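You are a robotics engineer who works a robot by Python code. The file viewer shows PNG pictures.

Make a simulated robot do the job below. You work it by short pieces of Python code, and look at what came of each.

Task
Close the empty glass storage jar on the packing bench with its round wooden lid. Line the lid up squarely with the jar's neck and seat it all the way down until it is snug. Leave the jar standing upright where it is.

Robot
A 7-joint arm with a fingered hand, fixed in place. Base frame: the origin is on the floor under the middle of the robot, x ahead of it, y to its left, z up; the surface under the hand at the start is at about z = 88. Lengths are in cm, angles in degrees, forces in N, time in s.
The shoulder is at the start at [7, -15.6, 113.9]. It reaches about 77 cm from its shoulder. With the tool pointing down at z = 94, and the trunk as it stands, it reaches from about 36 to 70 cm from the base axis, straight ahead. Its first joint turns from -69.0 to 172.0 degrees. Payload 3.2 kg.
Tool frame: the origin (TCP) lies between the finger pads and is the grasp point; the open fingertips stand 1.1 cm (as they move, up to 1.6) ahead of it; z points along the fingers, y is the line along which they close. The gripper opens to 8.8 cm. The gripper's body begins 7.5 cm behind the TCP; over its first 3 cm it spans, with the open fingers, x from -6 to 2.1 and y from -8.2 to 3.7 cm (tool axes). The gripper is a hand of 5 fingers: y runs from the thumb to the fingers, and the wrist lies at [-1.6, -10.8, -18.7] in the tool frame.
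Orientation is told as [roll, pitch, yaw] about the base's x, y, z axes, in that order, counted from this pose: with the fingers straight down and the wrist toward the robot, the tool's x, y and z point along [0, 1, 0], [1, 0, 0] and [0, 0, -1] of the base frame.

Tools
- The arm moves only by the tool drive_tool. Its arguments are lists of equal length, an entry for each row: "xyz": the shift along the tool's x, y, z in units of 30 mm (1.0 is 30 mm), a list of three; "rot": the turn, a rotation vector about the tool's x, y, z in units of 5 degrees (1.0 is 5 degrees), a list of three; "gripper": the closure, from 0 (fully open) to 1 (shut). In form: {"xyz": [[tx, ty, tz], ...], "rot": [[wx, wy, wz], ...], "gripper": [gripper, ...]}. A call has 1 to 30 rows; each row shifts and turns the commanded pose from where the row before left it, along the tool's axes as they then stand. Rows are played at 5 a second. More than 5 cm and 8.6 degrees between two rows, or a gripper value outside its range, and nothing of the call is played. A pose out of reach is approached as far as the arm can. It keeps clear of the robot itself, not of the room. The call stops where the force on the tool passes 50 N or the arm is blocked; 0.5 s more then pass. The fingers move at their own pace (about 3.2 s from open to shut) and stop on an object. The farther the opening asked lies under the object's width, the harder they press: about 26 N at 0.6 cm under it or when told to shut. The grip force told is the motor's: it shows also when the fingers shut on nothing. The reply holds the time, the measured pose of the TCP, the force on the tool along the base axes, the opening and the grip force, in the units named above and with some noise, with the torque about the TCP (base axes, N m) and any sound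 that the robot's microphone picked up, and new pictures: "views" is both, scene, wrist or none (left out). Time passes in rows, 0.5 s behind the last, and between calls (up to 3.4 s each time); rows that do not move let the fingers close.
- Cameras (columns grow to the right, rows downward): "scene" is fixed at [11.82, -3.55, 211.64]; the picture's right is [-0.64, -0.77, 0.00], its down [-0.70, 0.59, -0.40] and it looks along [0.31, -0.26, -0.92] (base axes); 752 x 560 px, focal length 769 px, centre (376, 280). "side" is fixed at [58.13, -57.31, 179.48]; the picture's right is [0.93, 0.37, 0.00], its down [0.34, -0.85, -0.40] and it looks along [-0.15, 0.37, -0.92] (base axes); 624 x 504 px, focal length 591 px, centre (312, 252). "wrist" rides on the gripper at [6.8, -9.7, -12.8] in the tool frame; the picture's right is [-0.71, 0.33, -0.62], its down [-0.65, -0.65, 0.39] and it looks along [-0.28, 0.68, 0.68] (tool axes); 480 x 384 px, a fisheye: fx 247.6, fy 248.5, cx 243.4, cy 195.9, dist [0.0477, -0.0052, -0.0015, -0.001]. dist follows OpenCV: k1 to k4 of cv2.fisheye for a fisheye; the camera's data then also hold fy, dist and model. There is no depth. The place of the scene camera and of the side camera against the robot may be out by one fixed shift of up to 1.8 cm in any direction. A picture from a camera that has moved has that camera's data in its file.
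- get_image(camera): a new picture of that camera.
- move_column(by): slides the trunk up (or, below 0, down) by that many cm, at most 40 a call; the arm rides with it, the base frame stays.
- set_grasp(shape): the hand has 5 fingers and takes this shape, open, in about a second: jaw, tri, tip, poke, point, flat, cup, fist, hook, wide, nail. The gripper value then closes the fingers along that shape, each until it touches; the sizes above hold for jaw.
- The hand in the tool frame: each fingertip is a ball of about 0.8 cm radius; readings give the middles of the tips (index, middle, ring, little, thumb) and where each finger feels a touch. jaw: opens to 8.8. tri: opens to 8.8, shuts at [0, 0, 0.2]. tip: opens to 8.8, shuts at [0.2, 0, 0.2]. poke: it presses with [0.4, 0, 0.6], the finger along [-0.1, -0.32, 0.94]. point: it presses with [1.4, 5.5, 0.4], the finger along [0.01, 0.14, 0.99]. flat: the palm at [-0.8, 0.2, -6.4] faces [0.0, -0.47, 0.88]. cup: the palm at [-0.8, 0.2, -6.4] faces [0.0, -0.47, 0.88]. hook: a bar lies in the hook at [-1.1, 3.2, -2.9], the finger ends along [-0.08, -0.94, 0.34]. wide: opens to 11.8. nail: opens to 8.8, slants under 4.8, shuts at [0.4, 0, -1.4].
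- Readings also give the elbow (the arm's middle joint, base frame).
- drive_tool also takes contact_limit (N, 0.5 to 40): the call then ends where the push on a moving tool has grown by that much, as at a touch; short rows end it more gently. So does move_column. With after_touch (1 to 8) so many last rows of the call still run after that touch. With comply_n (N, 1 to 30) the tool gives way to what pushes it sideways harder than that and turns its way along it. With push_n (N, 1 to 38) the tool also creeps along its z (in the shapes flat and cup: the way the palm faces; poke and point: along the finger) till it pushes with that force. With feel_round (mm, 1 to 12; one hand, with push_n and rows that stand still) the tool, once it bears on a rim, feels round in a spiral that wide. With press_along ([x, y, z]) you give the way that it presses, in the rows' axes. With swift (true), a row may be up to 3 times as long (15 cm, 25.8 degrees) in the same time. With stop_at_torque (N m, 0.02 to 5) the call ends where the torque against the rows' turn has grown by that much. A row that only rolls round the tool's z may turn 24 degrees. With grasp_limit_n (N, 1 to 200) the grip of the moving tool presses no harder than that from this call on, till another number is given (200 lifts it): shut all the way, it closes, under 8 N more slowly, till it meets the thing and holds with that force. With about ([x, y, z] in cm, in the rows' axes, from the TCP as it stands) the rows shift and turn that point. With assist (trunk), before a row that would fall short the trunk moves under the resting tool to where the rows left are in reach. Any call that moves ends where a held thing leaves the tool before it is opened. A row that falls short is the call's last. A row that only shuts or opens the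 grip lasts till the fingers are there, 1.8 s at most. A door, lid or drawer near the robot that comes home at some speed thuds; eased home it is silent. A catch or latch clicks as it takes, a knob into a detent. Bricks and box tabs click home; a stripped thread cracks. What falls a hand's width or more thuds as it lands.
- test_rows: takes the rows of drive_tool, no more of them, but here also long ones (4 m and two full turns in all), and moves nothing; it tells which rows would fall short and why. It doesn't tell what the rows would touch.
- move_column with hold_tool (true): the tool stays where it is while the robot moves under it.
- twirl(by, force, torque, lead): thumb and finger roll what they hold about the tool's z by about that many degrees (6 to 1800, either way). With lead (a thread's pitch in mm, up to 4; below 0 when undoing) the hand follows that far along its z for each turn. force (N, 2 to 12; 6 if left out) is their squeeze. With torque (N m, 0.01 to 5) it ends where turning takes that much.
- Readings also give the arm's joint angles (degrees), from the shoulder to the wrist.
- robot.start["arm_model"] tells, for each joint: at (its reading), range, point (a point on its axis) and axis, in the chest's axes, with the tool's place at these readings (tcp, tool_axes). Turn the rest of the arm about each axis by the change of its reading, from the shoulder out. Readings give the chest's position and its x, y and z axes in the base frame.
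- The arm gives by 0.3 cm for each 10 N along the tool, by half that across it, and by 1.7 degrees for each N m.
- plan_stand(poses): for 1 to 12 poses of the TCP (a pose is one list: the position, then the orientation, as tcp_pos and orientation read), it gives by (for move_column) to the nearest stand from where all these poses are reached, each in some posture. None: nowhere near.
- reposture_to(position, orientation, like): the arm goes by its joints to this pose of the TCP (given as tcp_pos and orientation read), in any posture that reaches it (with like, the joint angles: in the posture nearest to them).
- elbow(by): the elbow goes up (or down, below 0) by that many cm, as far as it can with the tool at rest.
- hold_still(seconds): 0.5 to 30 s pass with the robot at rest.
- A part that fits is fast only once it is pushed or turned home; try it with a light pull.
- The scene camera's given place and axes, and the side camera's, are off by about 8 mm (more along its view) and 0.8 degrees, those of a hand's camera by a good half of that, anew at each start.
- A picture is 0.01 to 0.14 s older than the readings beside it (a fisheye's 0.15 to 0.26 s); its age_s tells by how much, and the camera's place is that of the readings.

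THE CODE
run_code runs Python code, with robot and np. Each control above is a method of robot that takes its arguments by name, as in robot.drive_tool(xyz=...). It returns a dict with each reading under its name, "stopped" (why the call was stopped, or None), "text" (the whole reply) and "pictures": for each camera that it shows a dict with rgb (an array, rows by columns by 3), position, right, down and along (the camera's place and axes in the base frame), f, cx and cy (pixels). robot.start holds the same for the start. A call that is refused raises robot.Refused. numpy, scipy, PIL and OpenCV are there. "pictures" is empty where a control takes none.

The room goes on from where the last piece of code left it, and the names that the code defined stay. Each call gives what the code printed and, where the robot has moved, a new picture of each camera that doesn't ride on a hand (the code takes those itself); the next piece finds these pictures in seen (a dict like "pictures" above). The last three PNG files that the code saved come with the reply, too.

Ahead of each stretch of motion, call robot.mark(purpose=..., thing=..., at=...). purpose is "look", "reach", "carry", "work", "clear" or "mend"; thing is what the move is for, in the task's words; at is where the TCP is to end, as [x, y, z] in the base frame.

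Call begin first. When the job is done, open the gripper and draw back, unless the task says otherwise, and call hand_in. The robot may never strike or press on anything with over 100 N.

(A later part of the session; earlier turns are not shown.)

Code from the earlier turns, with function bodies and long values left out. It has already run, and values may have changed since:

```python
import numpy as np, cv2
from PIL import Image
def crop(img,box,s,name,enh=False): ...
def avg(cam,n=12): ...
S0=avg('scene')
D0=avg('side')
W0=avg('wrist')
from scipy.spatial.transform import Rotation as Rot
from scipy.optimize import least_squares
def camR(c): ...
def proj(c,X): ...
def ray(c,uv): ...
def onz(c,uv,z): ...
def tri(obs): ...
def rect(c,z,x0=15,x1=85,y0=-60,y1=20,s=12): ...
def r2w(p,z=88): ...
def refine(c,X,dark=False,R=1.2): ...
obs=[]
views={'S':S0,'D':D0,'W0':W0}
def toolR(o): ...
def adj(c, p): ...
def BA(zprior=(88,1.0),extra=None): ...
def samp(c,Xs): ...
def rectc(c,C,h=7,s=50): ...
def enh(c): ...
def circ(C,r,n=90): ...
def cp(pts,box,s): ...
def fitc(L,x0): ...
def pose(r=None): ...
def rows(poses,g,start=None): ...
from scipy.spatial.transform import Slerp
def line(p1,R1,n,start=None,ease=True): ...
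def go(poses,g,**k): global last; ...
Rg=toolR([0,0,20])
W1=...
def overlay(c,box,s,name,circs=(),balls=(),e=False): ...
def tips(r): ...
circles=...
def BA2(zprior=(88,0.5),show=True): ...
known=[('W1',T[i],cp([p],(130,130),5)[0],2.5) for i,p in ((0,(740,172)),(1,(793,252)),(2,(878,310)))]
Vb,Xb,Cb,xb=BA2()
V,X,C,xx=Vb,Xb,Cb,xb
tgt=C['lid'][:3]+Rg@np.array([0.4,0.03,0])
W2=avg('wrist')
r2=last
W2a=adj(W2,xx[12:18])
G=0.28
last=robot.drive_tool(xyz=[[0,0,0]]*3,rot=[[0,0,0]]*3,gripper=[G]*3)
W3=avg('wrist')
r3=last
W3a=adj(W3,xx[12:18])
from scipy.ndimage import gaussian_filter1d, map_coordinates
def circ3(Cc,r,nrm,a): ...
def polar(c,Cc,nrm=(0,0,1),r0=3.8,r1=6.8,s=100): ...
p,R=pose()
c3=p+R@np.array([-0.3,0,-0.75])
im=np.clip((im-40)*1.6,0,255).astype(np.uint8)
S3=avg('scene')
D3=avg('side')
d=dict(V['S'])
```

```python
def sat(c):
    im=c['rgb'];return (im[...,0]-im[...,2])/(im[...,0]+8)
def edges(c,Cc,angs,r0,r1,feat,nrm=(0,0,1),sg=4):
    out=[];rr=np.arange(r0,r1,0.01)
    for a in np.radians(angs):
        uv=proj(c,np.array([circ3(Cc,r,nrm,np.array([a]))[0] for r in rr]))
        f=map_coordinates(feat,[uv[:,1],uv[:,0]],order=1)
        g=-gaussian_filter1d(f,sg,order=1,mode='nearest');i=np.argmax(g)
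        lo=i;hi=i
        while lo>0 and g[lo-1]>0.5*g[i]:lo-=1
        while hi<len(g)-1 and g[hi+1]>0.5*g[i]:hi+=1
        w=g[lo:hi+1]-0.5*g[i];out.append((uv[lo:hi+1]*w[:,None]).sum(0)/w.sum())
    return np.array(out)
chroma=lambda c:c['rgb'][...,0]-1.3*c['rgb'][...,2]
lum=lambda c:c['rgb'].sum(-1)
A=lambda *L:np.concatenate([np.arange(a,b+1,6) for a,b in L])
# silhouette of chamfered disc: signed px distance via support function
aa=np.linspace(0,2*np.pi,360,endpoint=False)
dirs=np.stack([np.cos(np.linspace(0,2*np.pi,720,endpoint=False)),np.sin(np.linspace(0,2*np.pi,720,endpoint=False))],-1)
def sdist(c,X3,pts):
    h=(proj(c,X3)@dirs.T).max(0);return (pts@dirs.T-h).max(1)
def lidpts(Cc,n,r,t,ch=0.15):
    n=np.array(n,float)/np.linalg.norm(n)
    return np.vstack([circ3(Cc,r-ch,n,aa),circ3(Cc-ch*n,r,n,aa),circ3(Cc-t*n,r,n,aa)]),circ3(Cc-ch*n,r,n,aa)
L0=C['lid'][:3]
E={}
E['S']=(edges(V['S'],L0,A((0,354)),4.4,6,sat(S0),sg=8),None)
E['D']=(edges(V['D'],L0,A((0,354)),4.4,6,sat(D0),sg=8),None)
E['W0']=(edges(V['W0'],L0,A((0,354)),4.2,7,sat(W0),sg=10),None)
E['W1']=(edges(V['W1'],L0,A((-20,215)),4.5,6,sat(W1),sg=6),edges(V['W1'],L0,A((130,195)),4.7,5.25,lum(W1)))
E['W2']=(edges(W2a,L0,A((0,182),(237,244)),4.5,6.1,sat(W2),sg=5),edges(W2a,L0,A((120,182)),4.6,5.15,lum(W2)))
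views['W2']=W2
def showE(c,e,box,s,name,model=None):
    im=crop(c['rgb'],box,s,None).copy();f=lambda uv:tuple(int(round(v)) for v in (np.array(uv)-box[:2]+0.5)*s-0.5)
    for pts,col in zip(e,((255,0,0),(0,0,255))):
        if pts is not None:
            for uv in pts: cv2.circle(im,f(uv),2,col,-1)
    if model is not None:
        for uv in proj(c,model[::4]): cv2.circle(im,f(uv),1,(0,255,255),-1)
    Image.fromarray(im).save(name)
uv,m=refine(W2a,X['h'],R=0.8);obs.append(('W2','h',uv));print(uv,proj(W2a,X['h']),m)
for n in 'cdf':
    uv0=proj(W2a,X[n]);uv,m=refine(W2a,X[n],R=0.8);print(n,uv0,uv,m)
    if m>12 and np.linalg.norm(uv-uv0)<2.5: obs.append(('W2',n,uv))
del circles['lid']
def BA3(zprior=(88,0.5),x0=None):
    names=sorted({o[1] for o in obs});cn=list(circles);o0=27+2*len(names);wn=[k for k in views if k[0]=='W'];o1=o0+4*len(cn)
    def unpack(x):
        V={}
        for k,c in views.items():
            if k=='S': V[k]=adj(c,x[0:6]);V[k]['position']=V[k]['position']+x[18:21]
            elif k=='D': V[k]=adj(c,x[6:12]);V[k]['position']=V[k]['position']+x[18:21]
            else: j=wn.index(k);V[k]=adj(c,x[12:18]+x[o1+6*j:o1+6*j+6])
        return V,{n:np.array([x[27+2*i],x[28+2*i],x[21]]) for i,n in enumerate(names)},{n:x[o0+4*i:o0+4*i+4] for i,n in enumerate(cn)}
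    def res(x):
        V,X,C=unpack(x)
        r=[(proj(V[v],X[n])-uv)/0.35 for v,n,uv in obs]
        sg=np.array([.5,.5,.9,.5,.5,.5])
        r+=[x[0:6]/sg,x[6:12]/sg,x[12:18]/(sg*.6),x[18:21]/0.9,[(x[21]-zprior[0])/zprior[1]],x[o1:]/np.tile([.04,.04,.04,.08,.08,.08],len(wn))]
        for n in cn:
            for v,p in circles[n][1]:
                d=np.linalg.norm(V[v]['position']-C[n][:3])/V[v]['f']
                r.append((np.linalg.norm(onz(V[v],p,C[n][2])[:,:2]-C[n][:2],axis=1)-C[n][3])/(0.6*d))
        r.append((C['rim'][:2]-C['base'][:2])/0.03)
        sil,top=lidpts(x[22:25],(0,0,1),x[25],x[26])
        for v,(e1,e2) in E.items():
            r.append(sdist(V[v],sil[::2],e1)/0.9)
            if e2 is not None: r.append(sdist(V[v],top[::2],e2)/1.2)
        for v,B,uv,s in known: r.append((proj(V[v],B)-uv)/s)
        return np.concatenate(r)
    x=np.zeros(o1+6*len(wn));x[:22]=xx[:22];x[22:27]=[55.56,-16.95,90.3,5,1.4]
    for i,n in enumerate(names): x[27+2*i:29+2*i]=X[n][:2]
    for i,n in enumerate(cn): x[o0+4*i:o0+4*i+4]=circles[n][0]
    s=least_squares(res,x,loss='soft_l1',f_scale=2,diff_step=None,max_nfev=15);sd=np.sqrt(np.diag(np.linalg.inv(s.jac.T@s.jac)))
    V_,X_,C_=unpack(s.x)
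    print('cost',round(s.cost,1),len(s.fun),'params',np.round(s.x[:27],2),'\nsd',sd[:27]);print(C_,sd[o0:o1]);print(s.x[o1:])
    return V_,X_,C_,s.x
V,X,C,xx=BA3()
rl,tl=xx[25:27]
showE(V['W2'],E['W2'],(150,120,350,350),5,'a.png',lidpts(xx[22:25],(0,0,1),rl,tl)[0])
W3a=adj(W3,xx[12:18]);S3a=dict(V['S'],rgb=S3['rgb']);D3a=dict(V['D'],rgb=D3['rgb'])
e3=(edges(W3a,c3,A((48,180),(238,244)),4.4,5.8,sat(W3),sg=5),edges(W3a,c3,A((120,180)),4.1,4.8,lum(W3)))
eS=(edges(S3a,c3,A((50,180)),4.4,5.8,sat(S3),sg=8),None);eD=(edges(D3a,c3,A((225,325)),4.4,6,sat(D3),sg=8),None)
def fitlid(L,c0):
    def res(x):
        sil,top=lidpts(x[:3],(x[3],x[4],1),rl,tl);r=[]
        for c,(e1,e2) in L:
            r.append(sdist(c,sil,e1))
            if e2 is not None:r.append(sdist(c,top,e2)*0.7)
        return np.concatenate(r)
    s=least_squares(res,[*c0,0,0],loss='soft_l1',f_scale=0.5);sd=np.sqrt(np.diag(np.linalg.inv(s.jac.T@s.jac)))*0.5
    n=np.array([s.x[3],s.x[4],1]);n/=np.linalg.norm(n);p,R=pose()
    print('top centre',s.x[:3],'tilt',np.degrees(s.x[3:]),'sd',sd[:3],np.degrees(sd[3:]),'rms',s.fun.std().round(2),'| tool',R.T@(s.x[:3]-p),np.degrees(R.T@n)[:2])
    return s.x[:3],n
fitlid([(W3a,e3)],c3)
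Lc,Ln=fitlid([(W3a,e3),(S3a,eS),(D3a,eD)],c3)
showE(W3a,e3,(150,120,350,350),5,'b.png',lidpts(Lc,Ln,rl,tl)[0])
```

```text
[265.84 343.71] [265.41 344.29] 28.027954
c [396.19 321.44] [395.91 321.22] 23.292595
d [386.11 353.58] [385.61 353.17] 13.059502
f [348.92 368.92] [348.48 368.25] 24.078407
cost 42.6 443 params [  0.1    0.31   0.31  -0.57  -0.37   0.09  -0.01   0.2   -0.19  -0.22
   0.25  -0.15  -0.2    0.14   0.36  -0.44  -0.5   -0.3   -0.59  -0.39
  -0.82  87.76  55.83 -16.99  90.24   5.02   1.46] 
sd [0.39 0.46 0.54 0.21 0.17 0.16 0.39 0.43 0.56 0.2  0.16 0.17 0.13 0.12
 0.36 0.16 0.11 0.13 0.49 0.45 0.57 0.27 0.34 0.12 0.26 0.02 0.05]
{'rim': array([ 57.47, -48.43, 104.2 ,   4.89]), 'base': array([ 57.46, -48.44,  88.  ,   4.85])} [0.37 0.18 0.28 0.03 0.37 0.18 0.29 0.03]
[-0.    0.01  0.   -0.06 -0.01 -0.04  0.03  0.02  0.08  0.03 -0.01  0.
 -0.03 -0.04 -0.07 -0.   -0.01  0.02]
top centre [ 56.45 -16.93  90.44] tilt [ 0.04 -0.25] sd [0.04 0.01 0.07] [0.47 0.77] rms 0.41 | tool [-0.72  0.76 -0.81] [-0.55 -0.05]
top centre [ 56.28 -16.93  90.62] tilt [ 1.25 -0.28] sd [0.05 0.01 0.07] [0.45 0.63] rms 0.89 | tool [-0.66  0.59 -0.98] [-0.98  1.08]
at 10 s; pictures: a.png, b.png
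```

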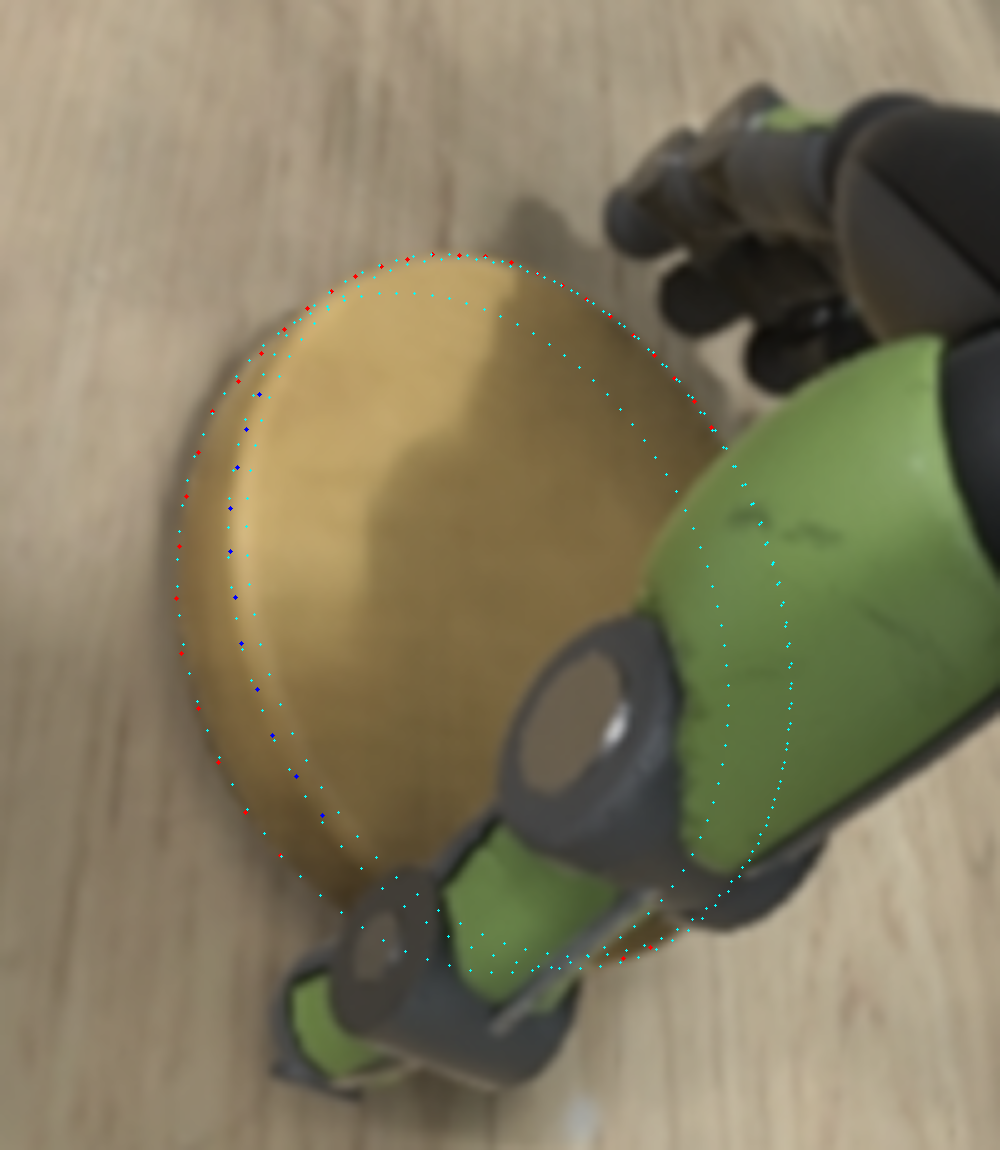

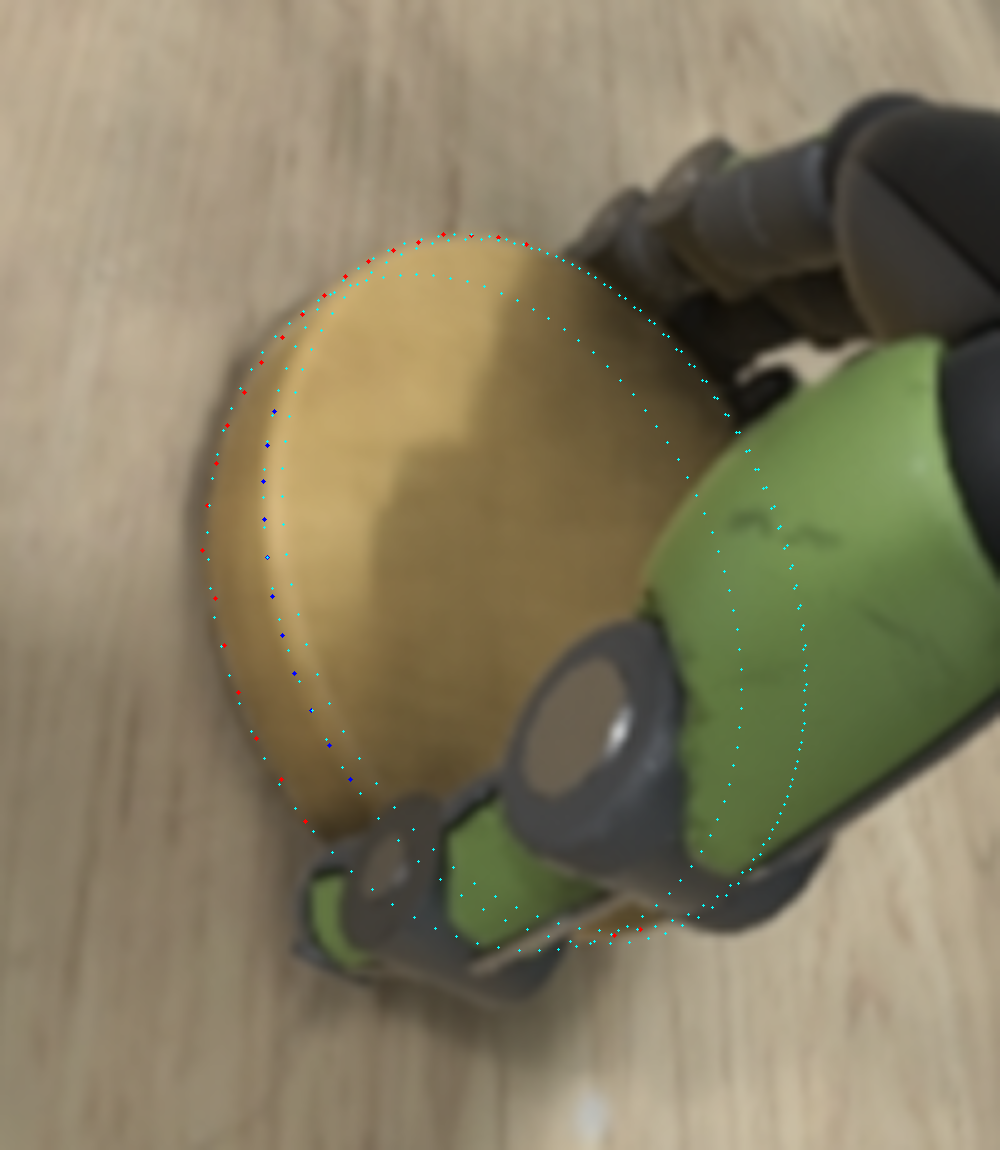

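```python
tp=np.array([[0.89,4.76],[-0.86,4.92],[-2.73,4.44],[0.02,-4.9]])
s=least_squares(lambda x:np.linalg.norm(tp-x[:2],axis=1)-x[2],[0,0,5]);print(s.x,s.fun)
lt=s.x[:2]
views['W3']=W3
for n in 'cdfh':
    uv0=proj(W3a,X[n]);uv,m=refine(W3a,X[n],R=0.8);print(n,uv0,uv,m)
    if m>12 and np.linalg.norm(uv-uv0)<4: obs.append(('W3',n,uv))
held=[(r3,lt,[('W3',e3),('S',eS),('D',eD)])]
def BA4(zprior=(88,0.5),extra=None,nfev=15):
    names=sorted({o[1] for o in obs});cn=list(circles);o0=27+2*len(names);wn=[k for k in views if k[0]=='W'];o1=o0+4*len(cn);o2=o1+6*len(wn)
    def unpack(x):
        V={}
        for k,c in views.items():
            if k=='S': V[k]=adj(c,x[0:6]);V[k]['position']=V[k]['position']+x[18:21]
            elif k=='D': V[k]=adj(c,x[6:12]);V[k]['position']=V[k]['position']+x[18:21]
            else: j=wn.index(k);V[k]=adj(c,x[12:18]+x[o1+6*j:o1+6*j+6])
        return V,{n:np.array([x[27+2*i],x[28+2*i],x[21]]) for i,n in enumerate(names)},{n:x[o0+4*i:o0+4*i+4] for i,n in enumerate(cn)}
    def res(x):
        V,X,C=unpack(x)
        r=[(proj(V[v],X[n])-uv)/0.35 for v,n,uv in obs]
        sg=np.array([.5,.5,.9,.5,.5,.5])
        r+=[x[0:6]/sg,x[6:12]/sg,x[12:18]/(sg*.6),x[18:21]/0.9,[(x[21]-zprior[0])/zprior[1]],x[o1:o2]/np.tile([.07,.07,.07,.12,.12,.12],len(wn))]
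        for n in cn:
            for v,p in circles[n][1]:
                d=np.linalg.norm(V[v]['position']-C[n][:3])/V[v]['f']
                r.append((np.linalg.norm(onz(V[v],p,C[n][2])[:,:2]-C[n][:2],axis=1)-C[n][3])/(0.6*d))
        r.append((C['rim'][:2]-C['base'][:2])/0.03)
        sil,top=lidpts(x[22:25],(0,0,1),x[25],x[26])
        for v,(e1,e2) in E.items():
            r.append(sdist(V[v],sil[::3],e1)/0.9)
            if e2 is not None: r.append(sdist(V[v],top[::3],e2)/1.2)
        for j,(rr,lt_,EE) in enumerate(held):
            y=x[o2+5*j:o2+5*j+5];sil,top=lidpts(y[:3],(y[3],y[4],1),x[25],x[26]);p,R=pose(rr)
            r.append((R.T@(y[:3]-p)-[lt_[0],lt_[1],-0.9])/[.1,.07,.15])
            for v,(e1,e2) in EE:
                r.append(sdist(V[v],sil[::3],e1)/0.9)
                if e2 is not None: r.append(sdist(V[v],top[::3],e2)/1.2)
        for v,B,uv,s in known: r.append((proj(V[v],B)-uv)/s/2)
        if extra: r+=extra(V,C,x)
        return np.concatenate(r)
    x=np.zeros(o2+5*len(held));x[:27]=xx[:27]
    for j,(rr,lt_,EE) in enumerate(held): p,R=pose(rr);x[o2+5*j:o2+5*j+3]=p+R@[lt_[0],lt_[1],-0.9]
    for i,n in enumerate(names): x[27+2*i:29+2*i]=X[n][:2]
    for i,n in enumerate(cn): x[o0+4*i:o0+4*i+4]=C[n]
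    s=least_squares(res,x,loss='soft_l1',f_scale=2,max_nfev=nfev);sd=np.sqrt(np.diag(np.linalg.inv(s.jac.T@s.jac)))
    V_,X_,C_=unpack(s.x)
    print('cost',round(s.cost,1),len(s.fun),'params',np.round(s.x[:27],2),'\nsd',sd[:27]);print(C_,sd[o0:o1]);print(s.x[o1:o2].reshape(-1,6));print(s.x[o2:].reshape(-1,5)*[1,1,1,57.3,57.3])
    return V_,X_,C_,s.x
V,X,C,xx=BA4()
Rj=toolR([0,0,-12])
pj=C['rim'][:3]-Rj@np.array([lt[0],lt[1],0]);pj[2]=C['rim'][2]+1.6+3.0
from scipy.interpolate import BPoly
def bez(ctrl,R1,n):
    p0,R0=pose();B=BPoly(np.array([p0]+list(ctrl))[:,None,:],[0,1]);u=np.linspace(0,1,400);Q=B(u);L=np.r_[0,np.cumsum(np.linalg.norm(np.diff(Q,axis=0),axis=1))];L/=L[-1]
    sl=Slerp([0,1],Rot.from_matrix([R0,R1]));out=[]
    for i in range(1,n+1):
        s=min((1-np.cos(np.pi*i/n))/2,1);out.append((B(np.interp(s,L,u)),sl(s).as_matrix()))
    return out
p0,_=pose()
path=bez([p0+[0,0,19],pj+[0,22,3],pj],Rj,20)
print(np.array([q for q,_ in path]));print(robot.test_rows(**rows(path,G))['text'])
```

```text
[-0.52  0.01  4.94] [ 0.01 -0.02  0.01 -0.  ]
c [394.41 321.98] [396.32 320.4 ] 23.280617
d [384.23 353.91] [386.39 352.46] 12.978107
f [347.01 369.08] [349.77 367.38] 23.569653
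h [264.14 344.62] [267.76 342.88] 37.253265
cost 62.8 533 params [  0.05   0.38   0.38  -0.49  -0.3    0.24  -0.12   0.19  -0.3   -0.2
   0.3    0.04  -0.32   0.31  -0.13  -0.5   -0.45  -0.1   -1.05  -0.32
  -0.85  88.01  55.36 -17.05  90.5    5.01   1.47] 
sd [0.39 0.47 0.55 0.21 0.17 0.17 0.39 0.42 0.57 0.2  0.17 0.17 0.12 0.11
 0.14 0.16 0.12 0.15 0.44 0.44 0.59 0.15 0.09 0.09 0.15 0.02 0.04]
{'rim': array([ 56.91, -48.43, 104.37,   4.88]), 'base': array([ 56.89, -48.44,  88.25,   4.84])} [0.14 0.14 0.22 0.03 0.14 0.14 0.19 0.03]
[[-0.    0.03  0.02 -0.11  0.01 -0.1 ]
 [ 0.07  0.01  0.11  0.06  0.01 -0.03]
 [ 0.02 -0.08 -0.07  0.02  0.03 -0.  ]
 [-0.13  0.05 -0.04 -0.04 -0.13  0.12]]
[[ 55.71 -16.96  90.61   0.25  -0.57]]
[[ 55.5  -16.51  89.91]
 [ 55.5  -16.52  90.73]
 [ 55.51 -16.57  92.07]
 [ 55.53 -16.69  93.91]
 [ 55.57 -16.98  96.17]
 [ 55.64 -17.54  98.78]
 [ 55.76 -18.55 101.6 ]
 [ 55.93 -20.22 104.37]
 [ 56.15 -22.68 106.73]
 [ 56.37 -25.75 108.38]
 [ 56.57 -29.11 109.35]
 [ 56.72 -32.49 109.8 ]
 [ 56.83 -35.74 109.93]
 [ 56.91 -38.73 109.86]
 [ 56.96 -41.4  109.69]
 [ 56.98 -43.68 109.48]
 [ 57.   -45.5  109.28]
 [ 57.   -46.84 109.11]
 [ 57.   -47.65 109.  ]
 [ 57.   -47.93 108.97]]
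every row is in reach
fingertips at the last pose, as now bent (base frame): [[62.6, -48.2, 108.9], [62.2, -50.1, 108.4], [61.6, -51.8, 108.7], [60.6, -53.3, 110.5], [51.8, -46.9, 108.5]]
at 10 s; pictures: scene, side
```

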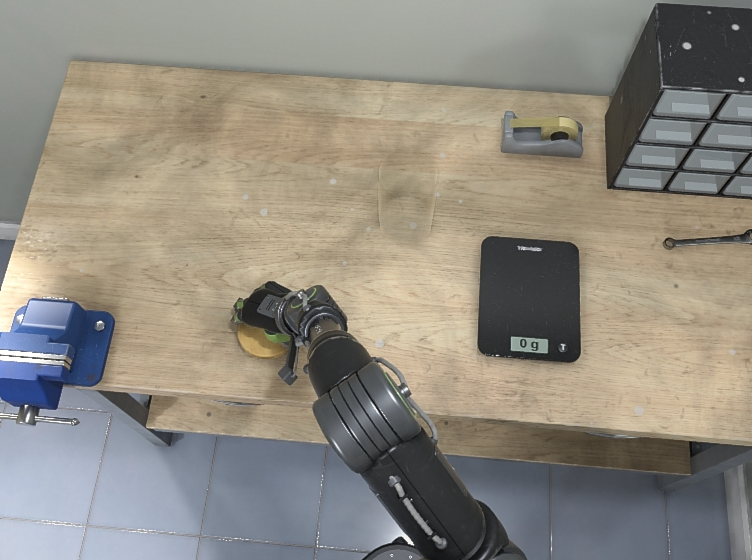

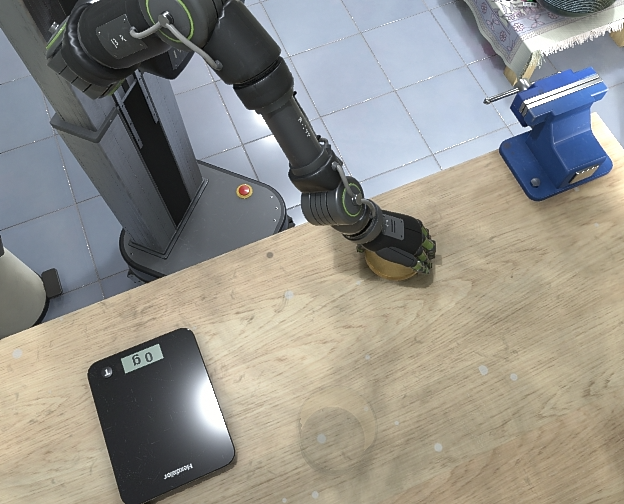

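```python
robot.mark(purpose='carry',thing='round wooden lid',at=[pj[0],pj[1],105.8])
go(path,G)
W4=avg('wrist',20);S4=avg('scene');D4=avg('side');r4=last
W4a=adj(W4,xx[12:18]);S4a=dict(V['S'],rgb=S4['rgb']);D4a=dict(V['D'],rgb=D4['rgb'])
p,R=pose();c4=p+R@[lt[0],lt[1],-0.98]
overlay(W4a,(110,130,350,384),4,'a.png',[(C['rim'][:3],C['rim'][3],(255,0,0)),(C['base'][:3],C['base'][3],(0,0,255)),(c4,5,(0,255,0))])
im=W4['rgb'][130:384,110:350]; Image.fromarray(cv2.resize(np.clip((im-np.array([115,100,75]))*3,0,255).astype(np.uint8),None,fx=4,fy=4,interpolation=cv2.INTER_CUBIC)).save('b.png')
crop(W4['rgb'],(0,0,480,384),2,'c.png')
```

```text
t: 14.8
tcp_pos: [57.18, -48.05, 108.65]
orientation: [0.3, 0.2, -11.9]
wrist_force: [0.0, -0.3, -0.8]
torque: [0.01, 0.01, 0.02]
gripper_width: 9.23
grasp_force: 26.0
shape: wide
fingertips: [[0.92, 5.25, -0.33], [-1.03, 5.38, 0.23], [-2.66, 5.21, -0.06], [-4.5, 4.58, -1.91], [-0.01, -5.38, 0.1]]
touch: [[0.82, 4.72, -0.83], [-0.87, 4.89, 0.19], [-2.48, 4.42, -0.7], -, [-0.27, -4.91, -0.02]]
joint angles: [131.5, 17.7, -49.7, 50.9, -127.6, 56.7, 133.5]
elbow: [25.58, -25.28, 127.69]
joints allow a turn about the tool's z of: [30.0, -20.0]
trunk travel left (down, up): [-76.4, 7.6]
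chest position: [0.07, -0.22, 113.91]
chest axes: [[1.0, 0.0, -0.001], [0.0, 1.0, 0.0018], [0.001, -0.0018, 1.0]]
at 15 s; pictures: scene, side, a.png, b.png, c.png
```

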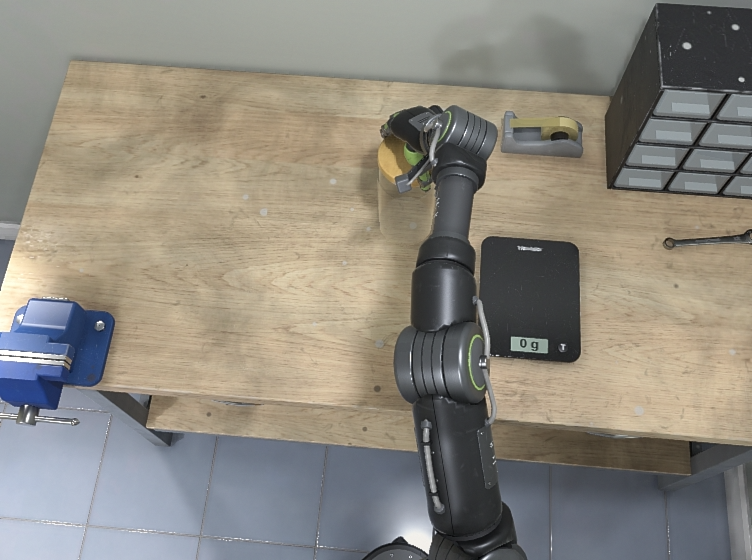

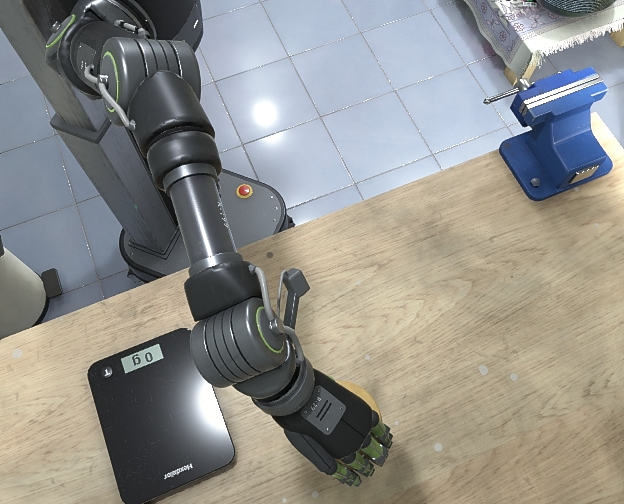

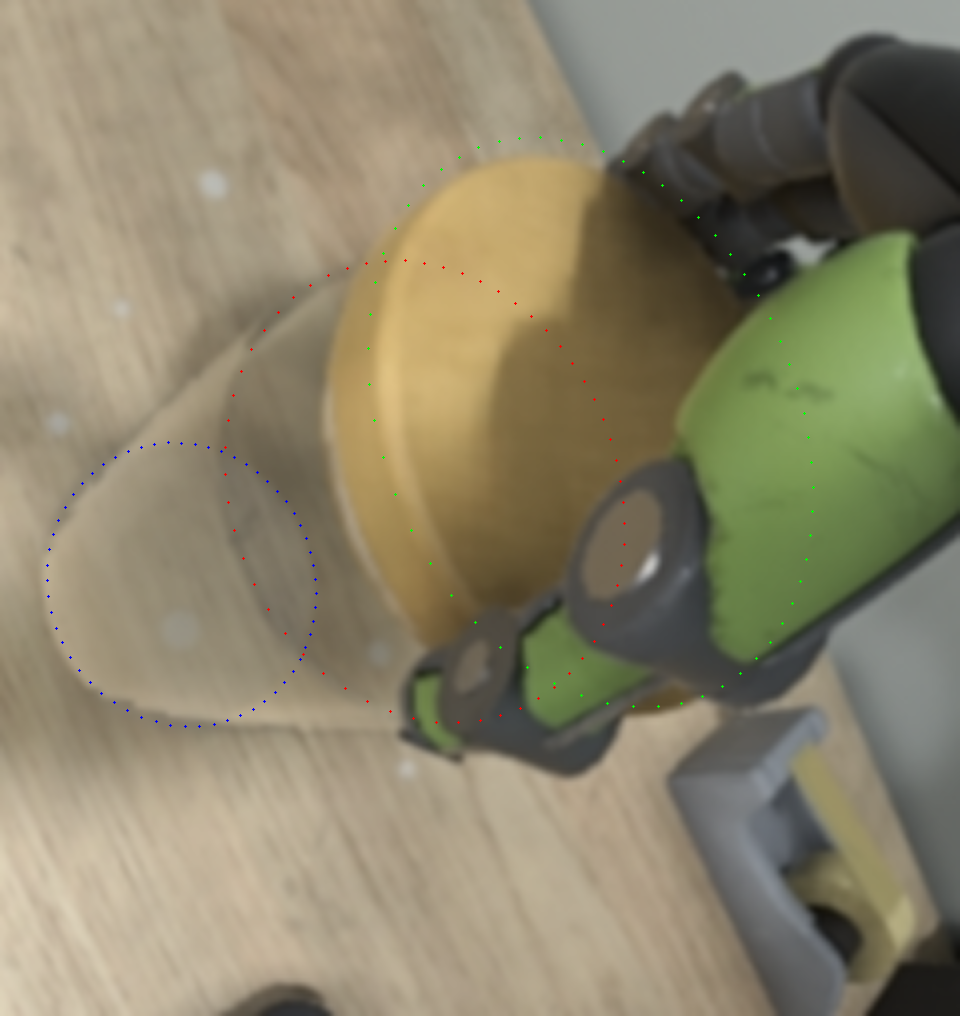

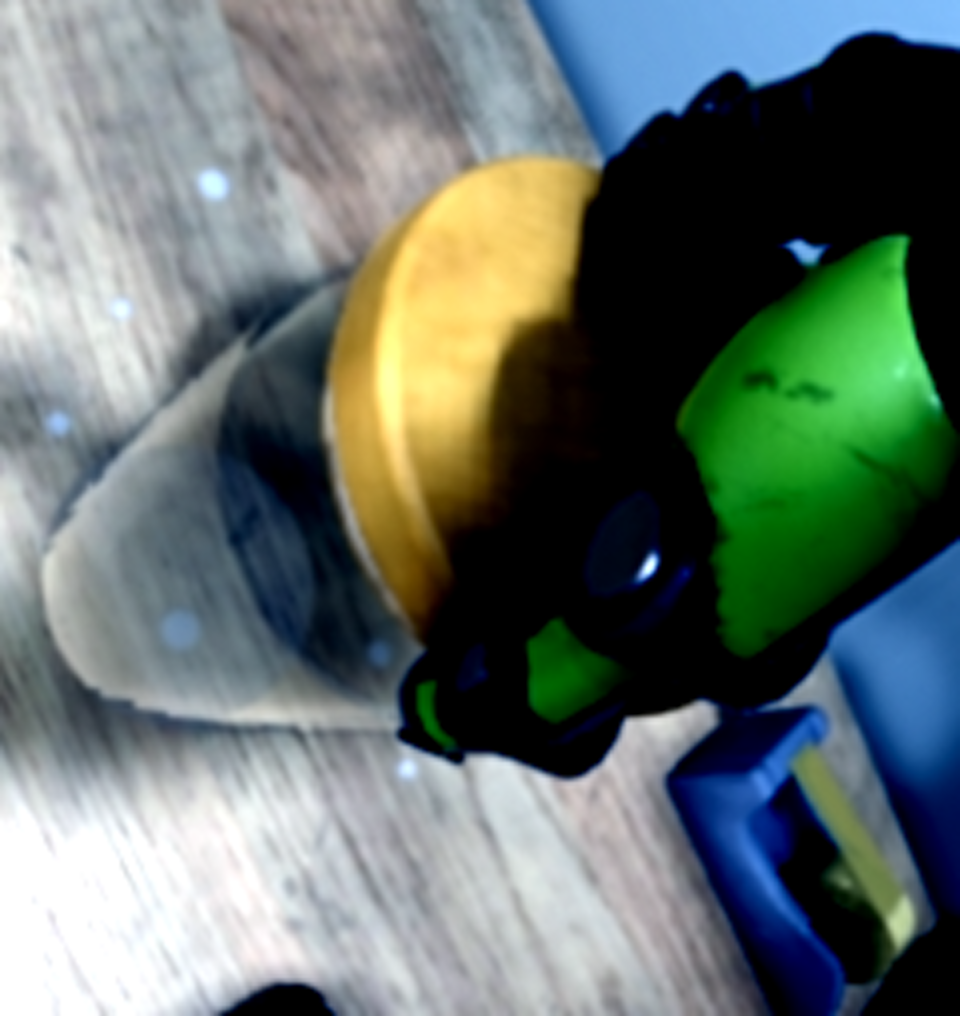

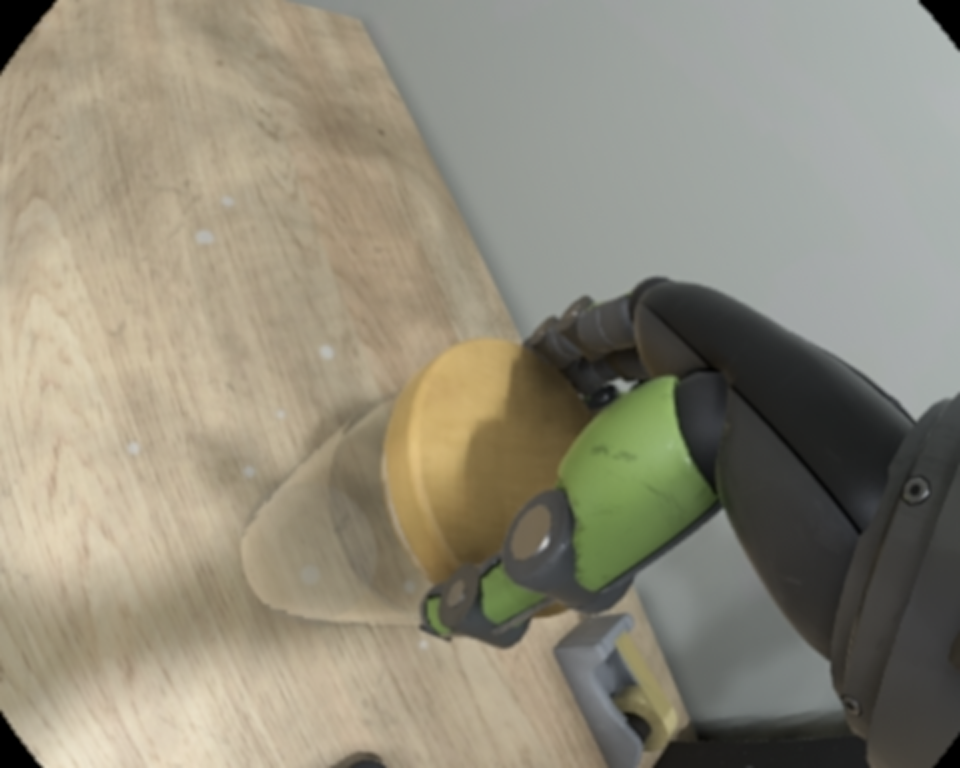

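```python
def touchc(r):
    tp=np.array([t[:2] for t in r['touch'] if isinstance(t,(list,tuple,np.ndarray))],float)
    s=least_squares(lambda x:np.linalg.norm(tp-x[:2],axis=1)-x[2],[0,0,5]);print('touch circle',s.x,s.fun);return s.x[:2]
print(r4['touch'])
try: lt4=touchc(r4)
except Exception as ex:
    print(ex);lt4=touchc({'touch':[[0.82,4.72],[-0.87,4.89],[-2.48,4.42],[-0.27,-4.91]]})
c4=p+R@[lt4[0],lt4[1],-0.95]
rimc=C['rim'][:3]
im=np.vstack([np.clip((polar(W4a,c4)-40)*1.6,0,255),np.clip((polar(W4a,rimc)-[110,95,70])*3.5,0,255),np.clip((polar(S4a,c4)-40)*1.6,0,255),np.clip((polar(D4a,c4)-40)*1.6,0,255)]).astype(np.uint8)
for k in range(4): im[300*k+115,::6]=(255,0,0)
Image.fromarray(im).save('a.png')
overlay(S4a,(360,100,470,250),7,'b.png',[(c4,5,(255,0,0)),(rimc,4.88,(0,0,255))])
overlay(D4a,(280,360,410,500),7,'c.png',[(c4,5,(255,0,0)),(rimc,4.88,(0,0,255))])
```

```text
[[0.82, 4.72, -0.83], [-0.87, 4.89, 0.19], [-2.48, 4.42, -0.7], None, [-0.27, -4.91, -0.02]]
touch circle [-0.41 -0.01  4.9 ] [-0.01  0.02 -0.01  0.  ]
at 15 s; pictures: a.png, b.png, c.png
```

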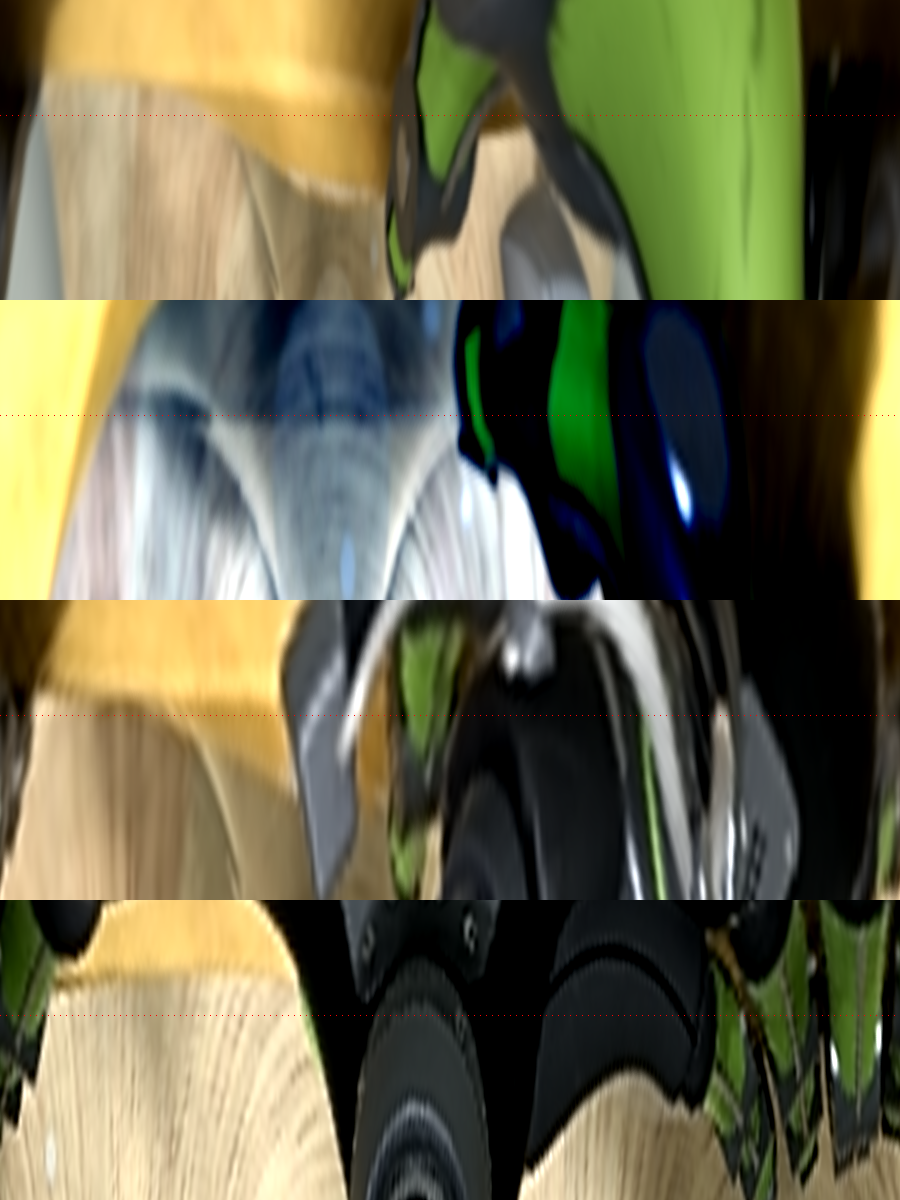

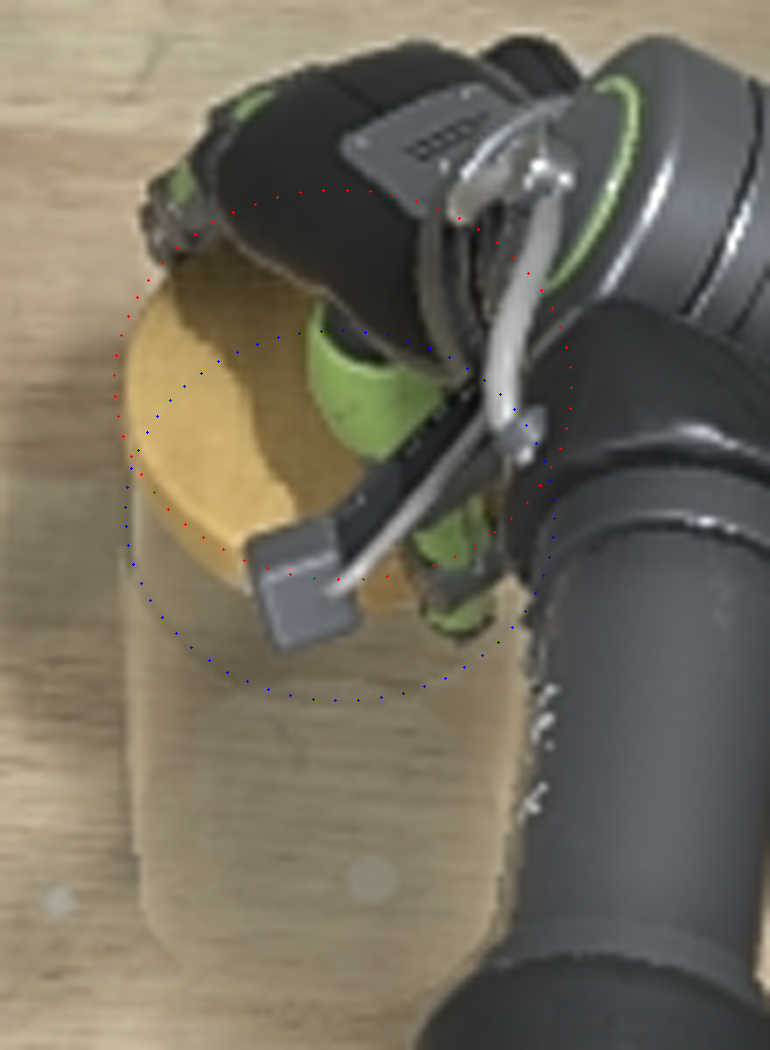

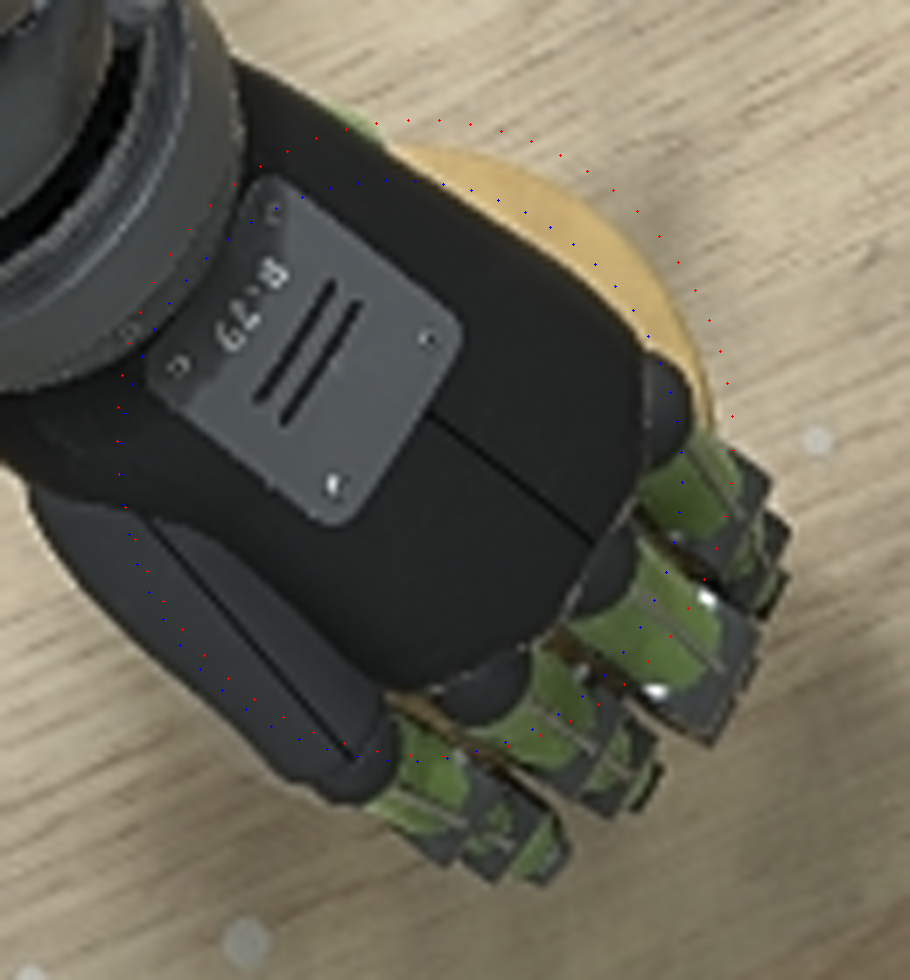

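```python
views['W4']=W4
for n in 'abcdefgikl':
    uv0=proj(W4a,X[n])
    if not(8<uv0[0]<470 and 8<uv0[1]<376): continue
    uv,m=refine(W4a,X[n],R=1.0);print(n,uv0,uv,round(m,1))
    if m>12 and np.linalg.norm(uv-uv0)<4: obs.append(('W4',n,uv))
e4=(edges(W4a,c4,A((20,150),(196,209)),4.2,6.1,sat(W4),sg=5),edges(W4a,c4,A((92,150)),4.4,5.1,lum(W4)))
eS4=(edges(S4a,c4,A((18,110),(148,149)),4.3,6.2,sat(S4),sg=8),edges(S4a,c4,A((80,110)),4.4,5.2,lum(S4),sg=8));eD4=(edges(D4a,c4,A((28,112)),4.1,5.3,sat(D4),sg=8),None)
rl,tl=xx[25:27]
fitlid([(W4a,e4)],c4);Lc,Ln=fitlid([(W4a,e4),(S4a,eS4),(D4a,eD4)],c4)
showE(W4a,e4,(150,120,350,350),5,'a.png',lidpts(Lc,Ln,rl,tl)[0])
im=W4['rgb'][185:325,110:230]; Image.fromarray(cv2.resize(np.clip((im-np.array([110,95,70]))*3,0,255).astype(np.uint8),None,fx=8,fy=8,interpolation=cv2.INTER_CUBIC)).save('b.png')
im=np.vstack([enh(polar(V['S'],rimc,r0=3.5,r1=6.5)),enh(polar(V['D'],rimc,r0=3.5,r1=6.5)),enh(polar(V['D'],C['base'][:3],r0=3.5,r1=6.5))])
for k in range(3): im[300*k+138,::12]=(255,0,0)
Image.fromarray(im).save('c.png')
```

```text
a [113.75 100.18] [113.44 100.19] 28.2
b [102.3  118.08] [101.9  118.07] 32.8
c [163.58 175.62] [163.01 175.6 ] 34.6
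d [140.47 206.64] [139.94 206.61] 23.2
e [124.68 235.3 ] [124.23 235.29] 27.0
f [ 66.85 223.62] [ 66.42 223.63] 32.1
g [155.01 286.79] [154.56 286.89] 14.3
k [205.05 293.05] [204.46 292.88] 18.0
l [212.24 321.71] [211.34 321.81] 25.1
top centre [ 57.13 -48.86 109.38] tilt [ 1.49 -1.21] sd [0.02 0.02 0.06] [0.44 0.72] rms 0.31 | tool [-0.8   0.12 -0.73] [-0.58  1.51]
top centre [ 57.14 -48.86 109.36] tilt [ 1.55 -1.19] sd [0.02 0.01 0.05] [0.38 0.71] rms 0.48 | tool [-0.8   0.12 -0.72] [-0.55  1.56]
at 15 s; pictures: a.png, b.png, c.png
```

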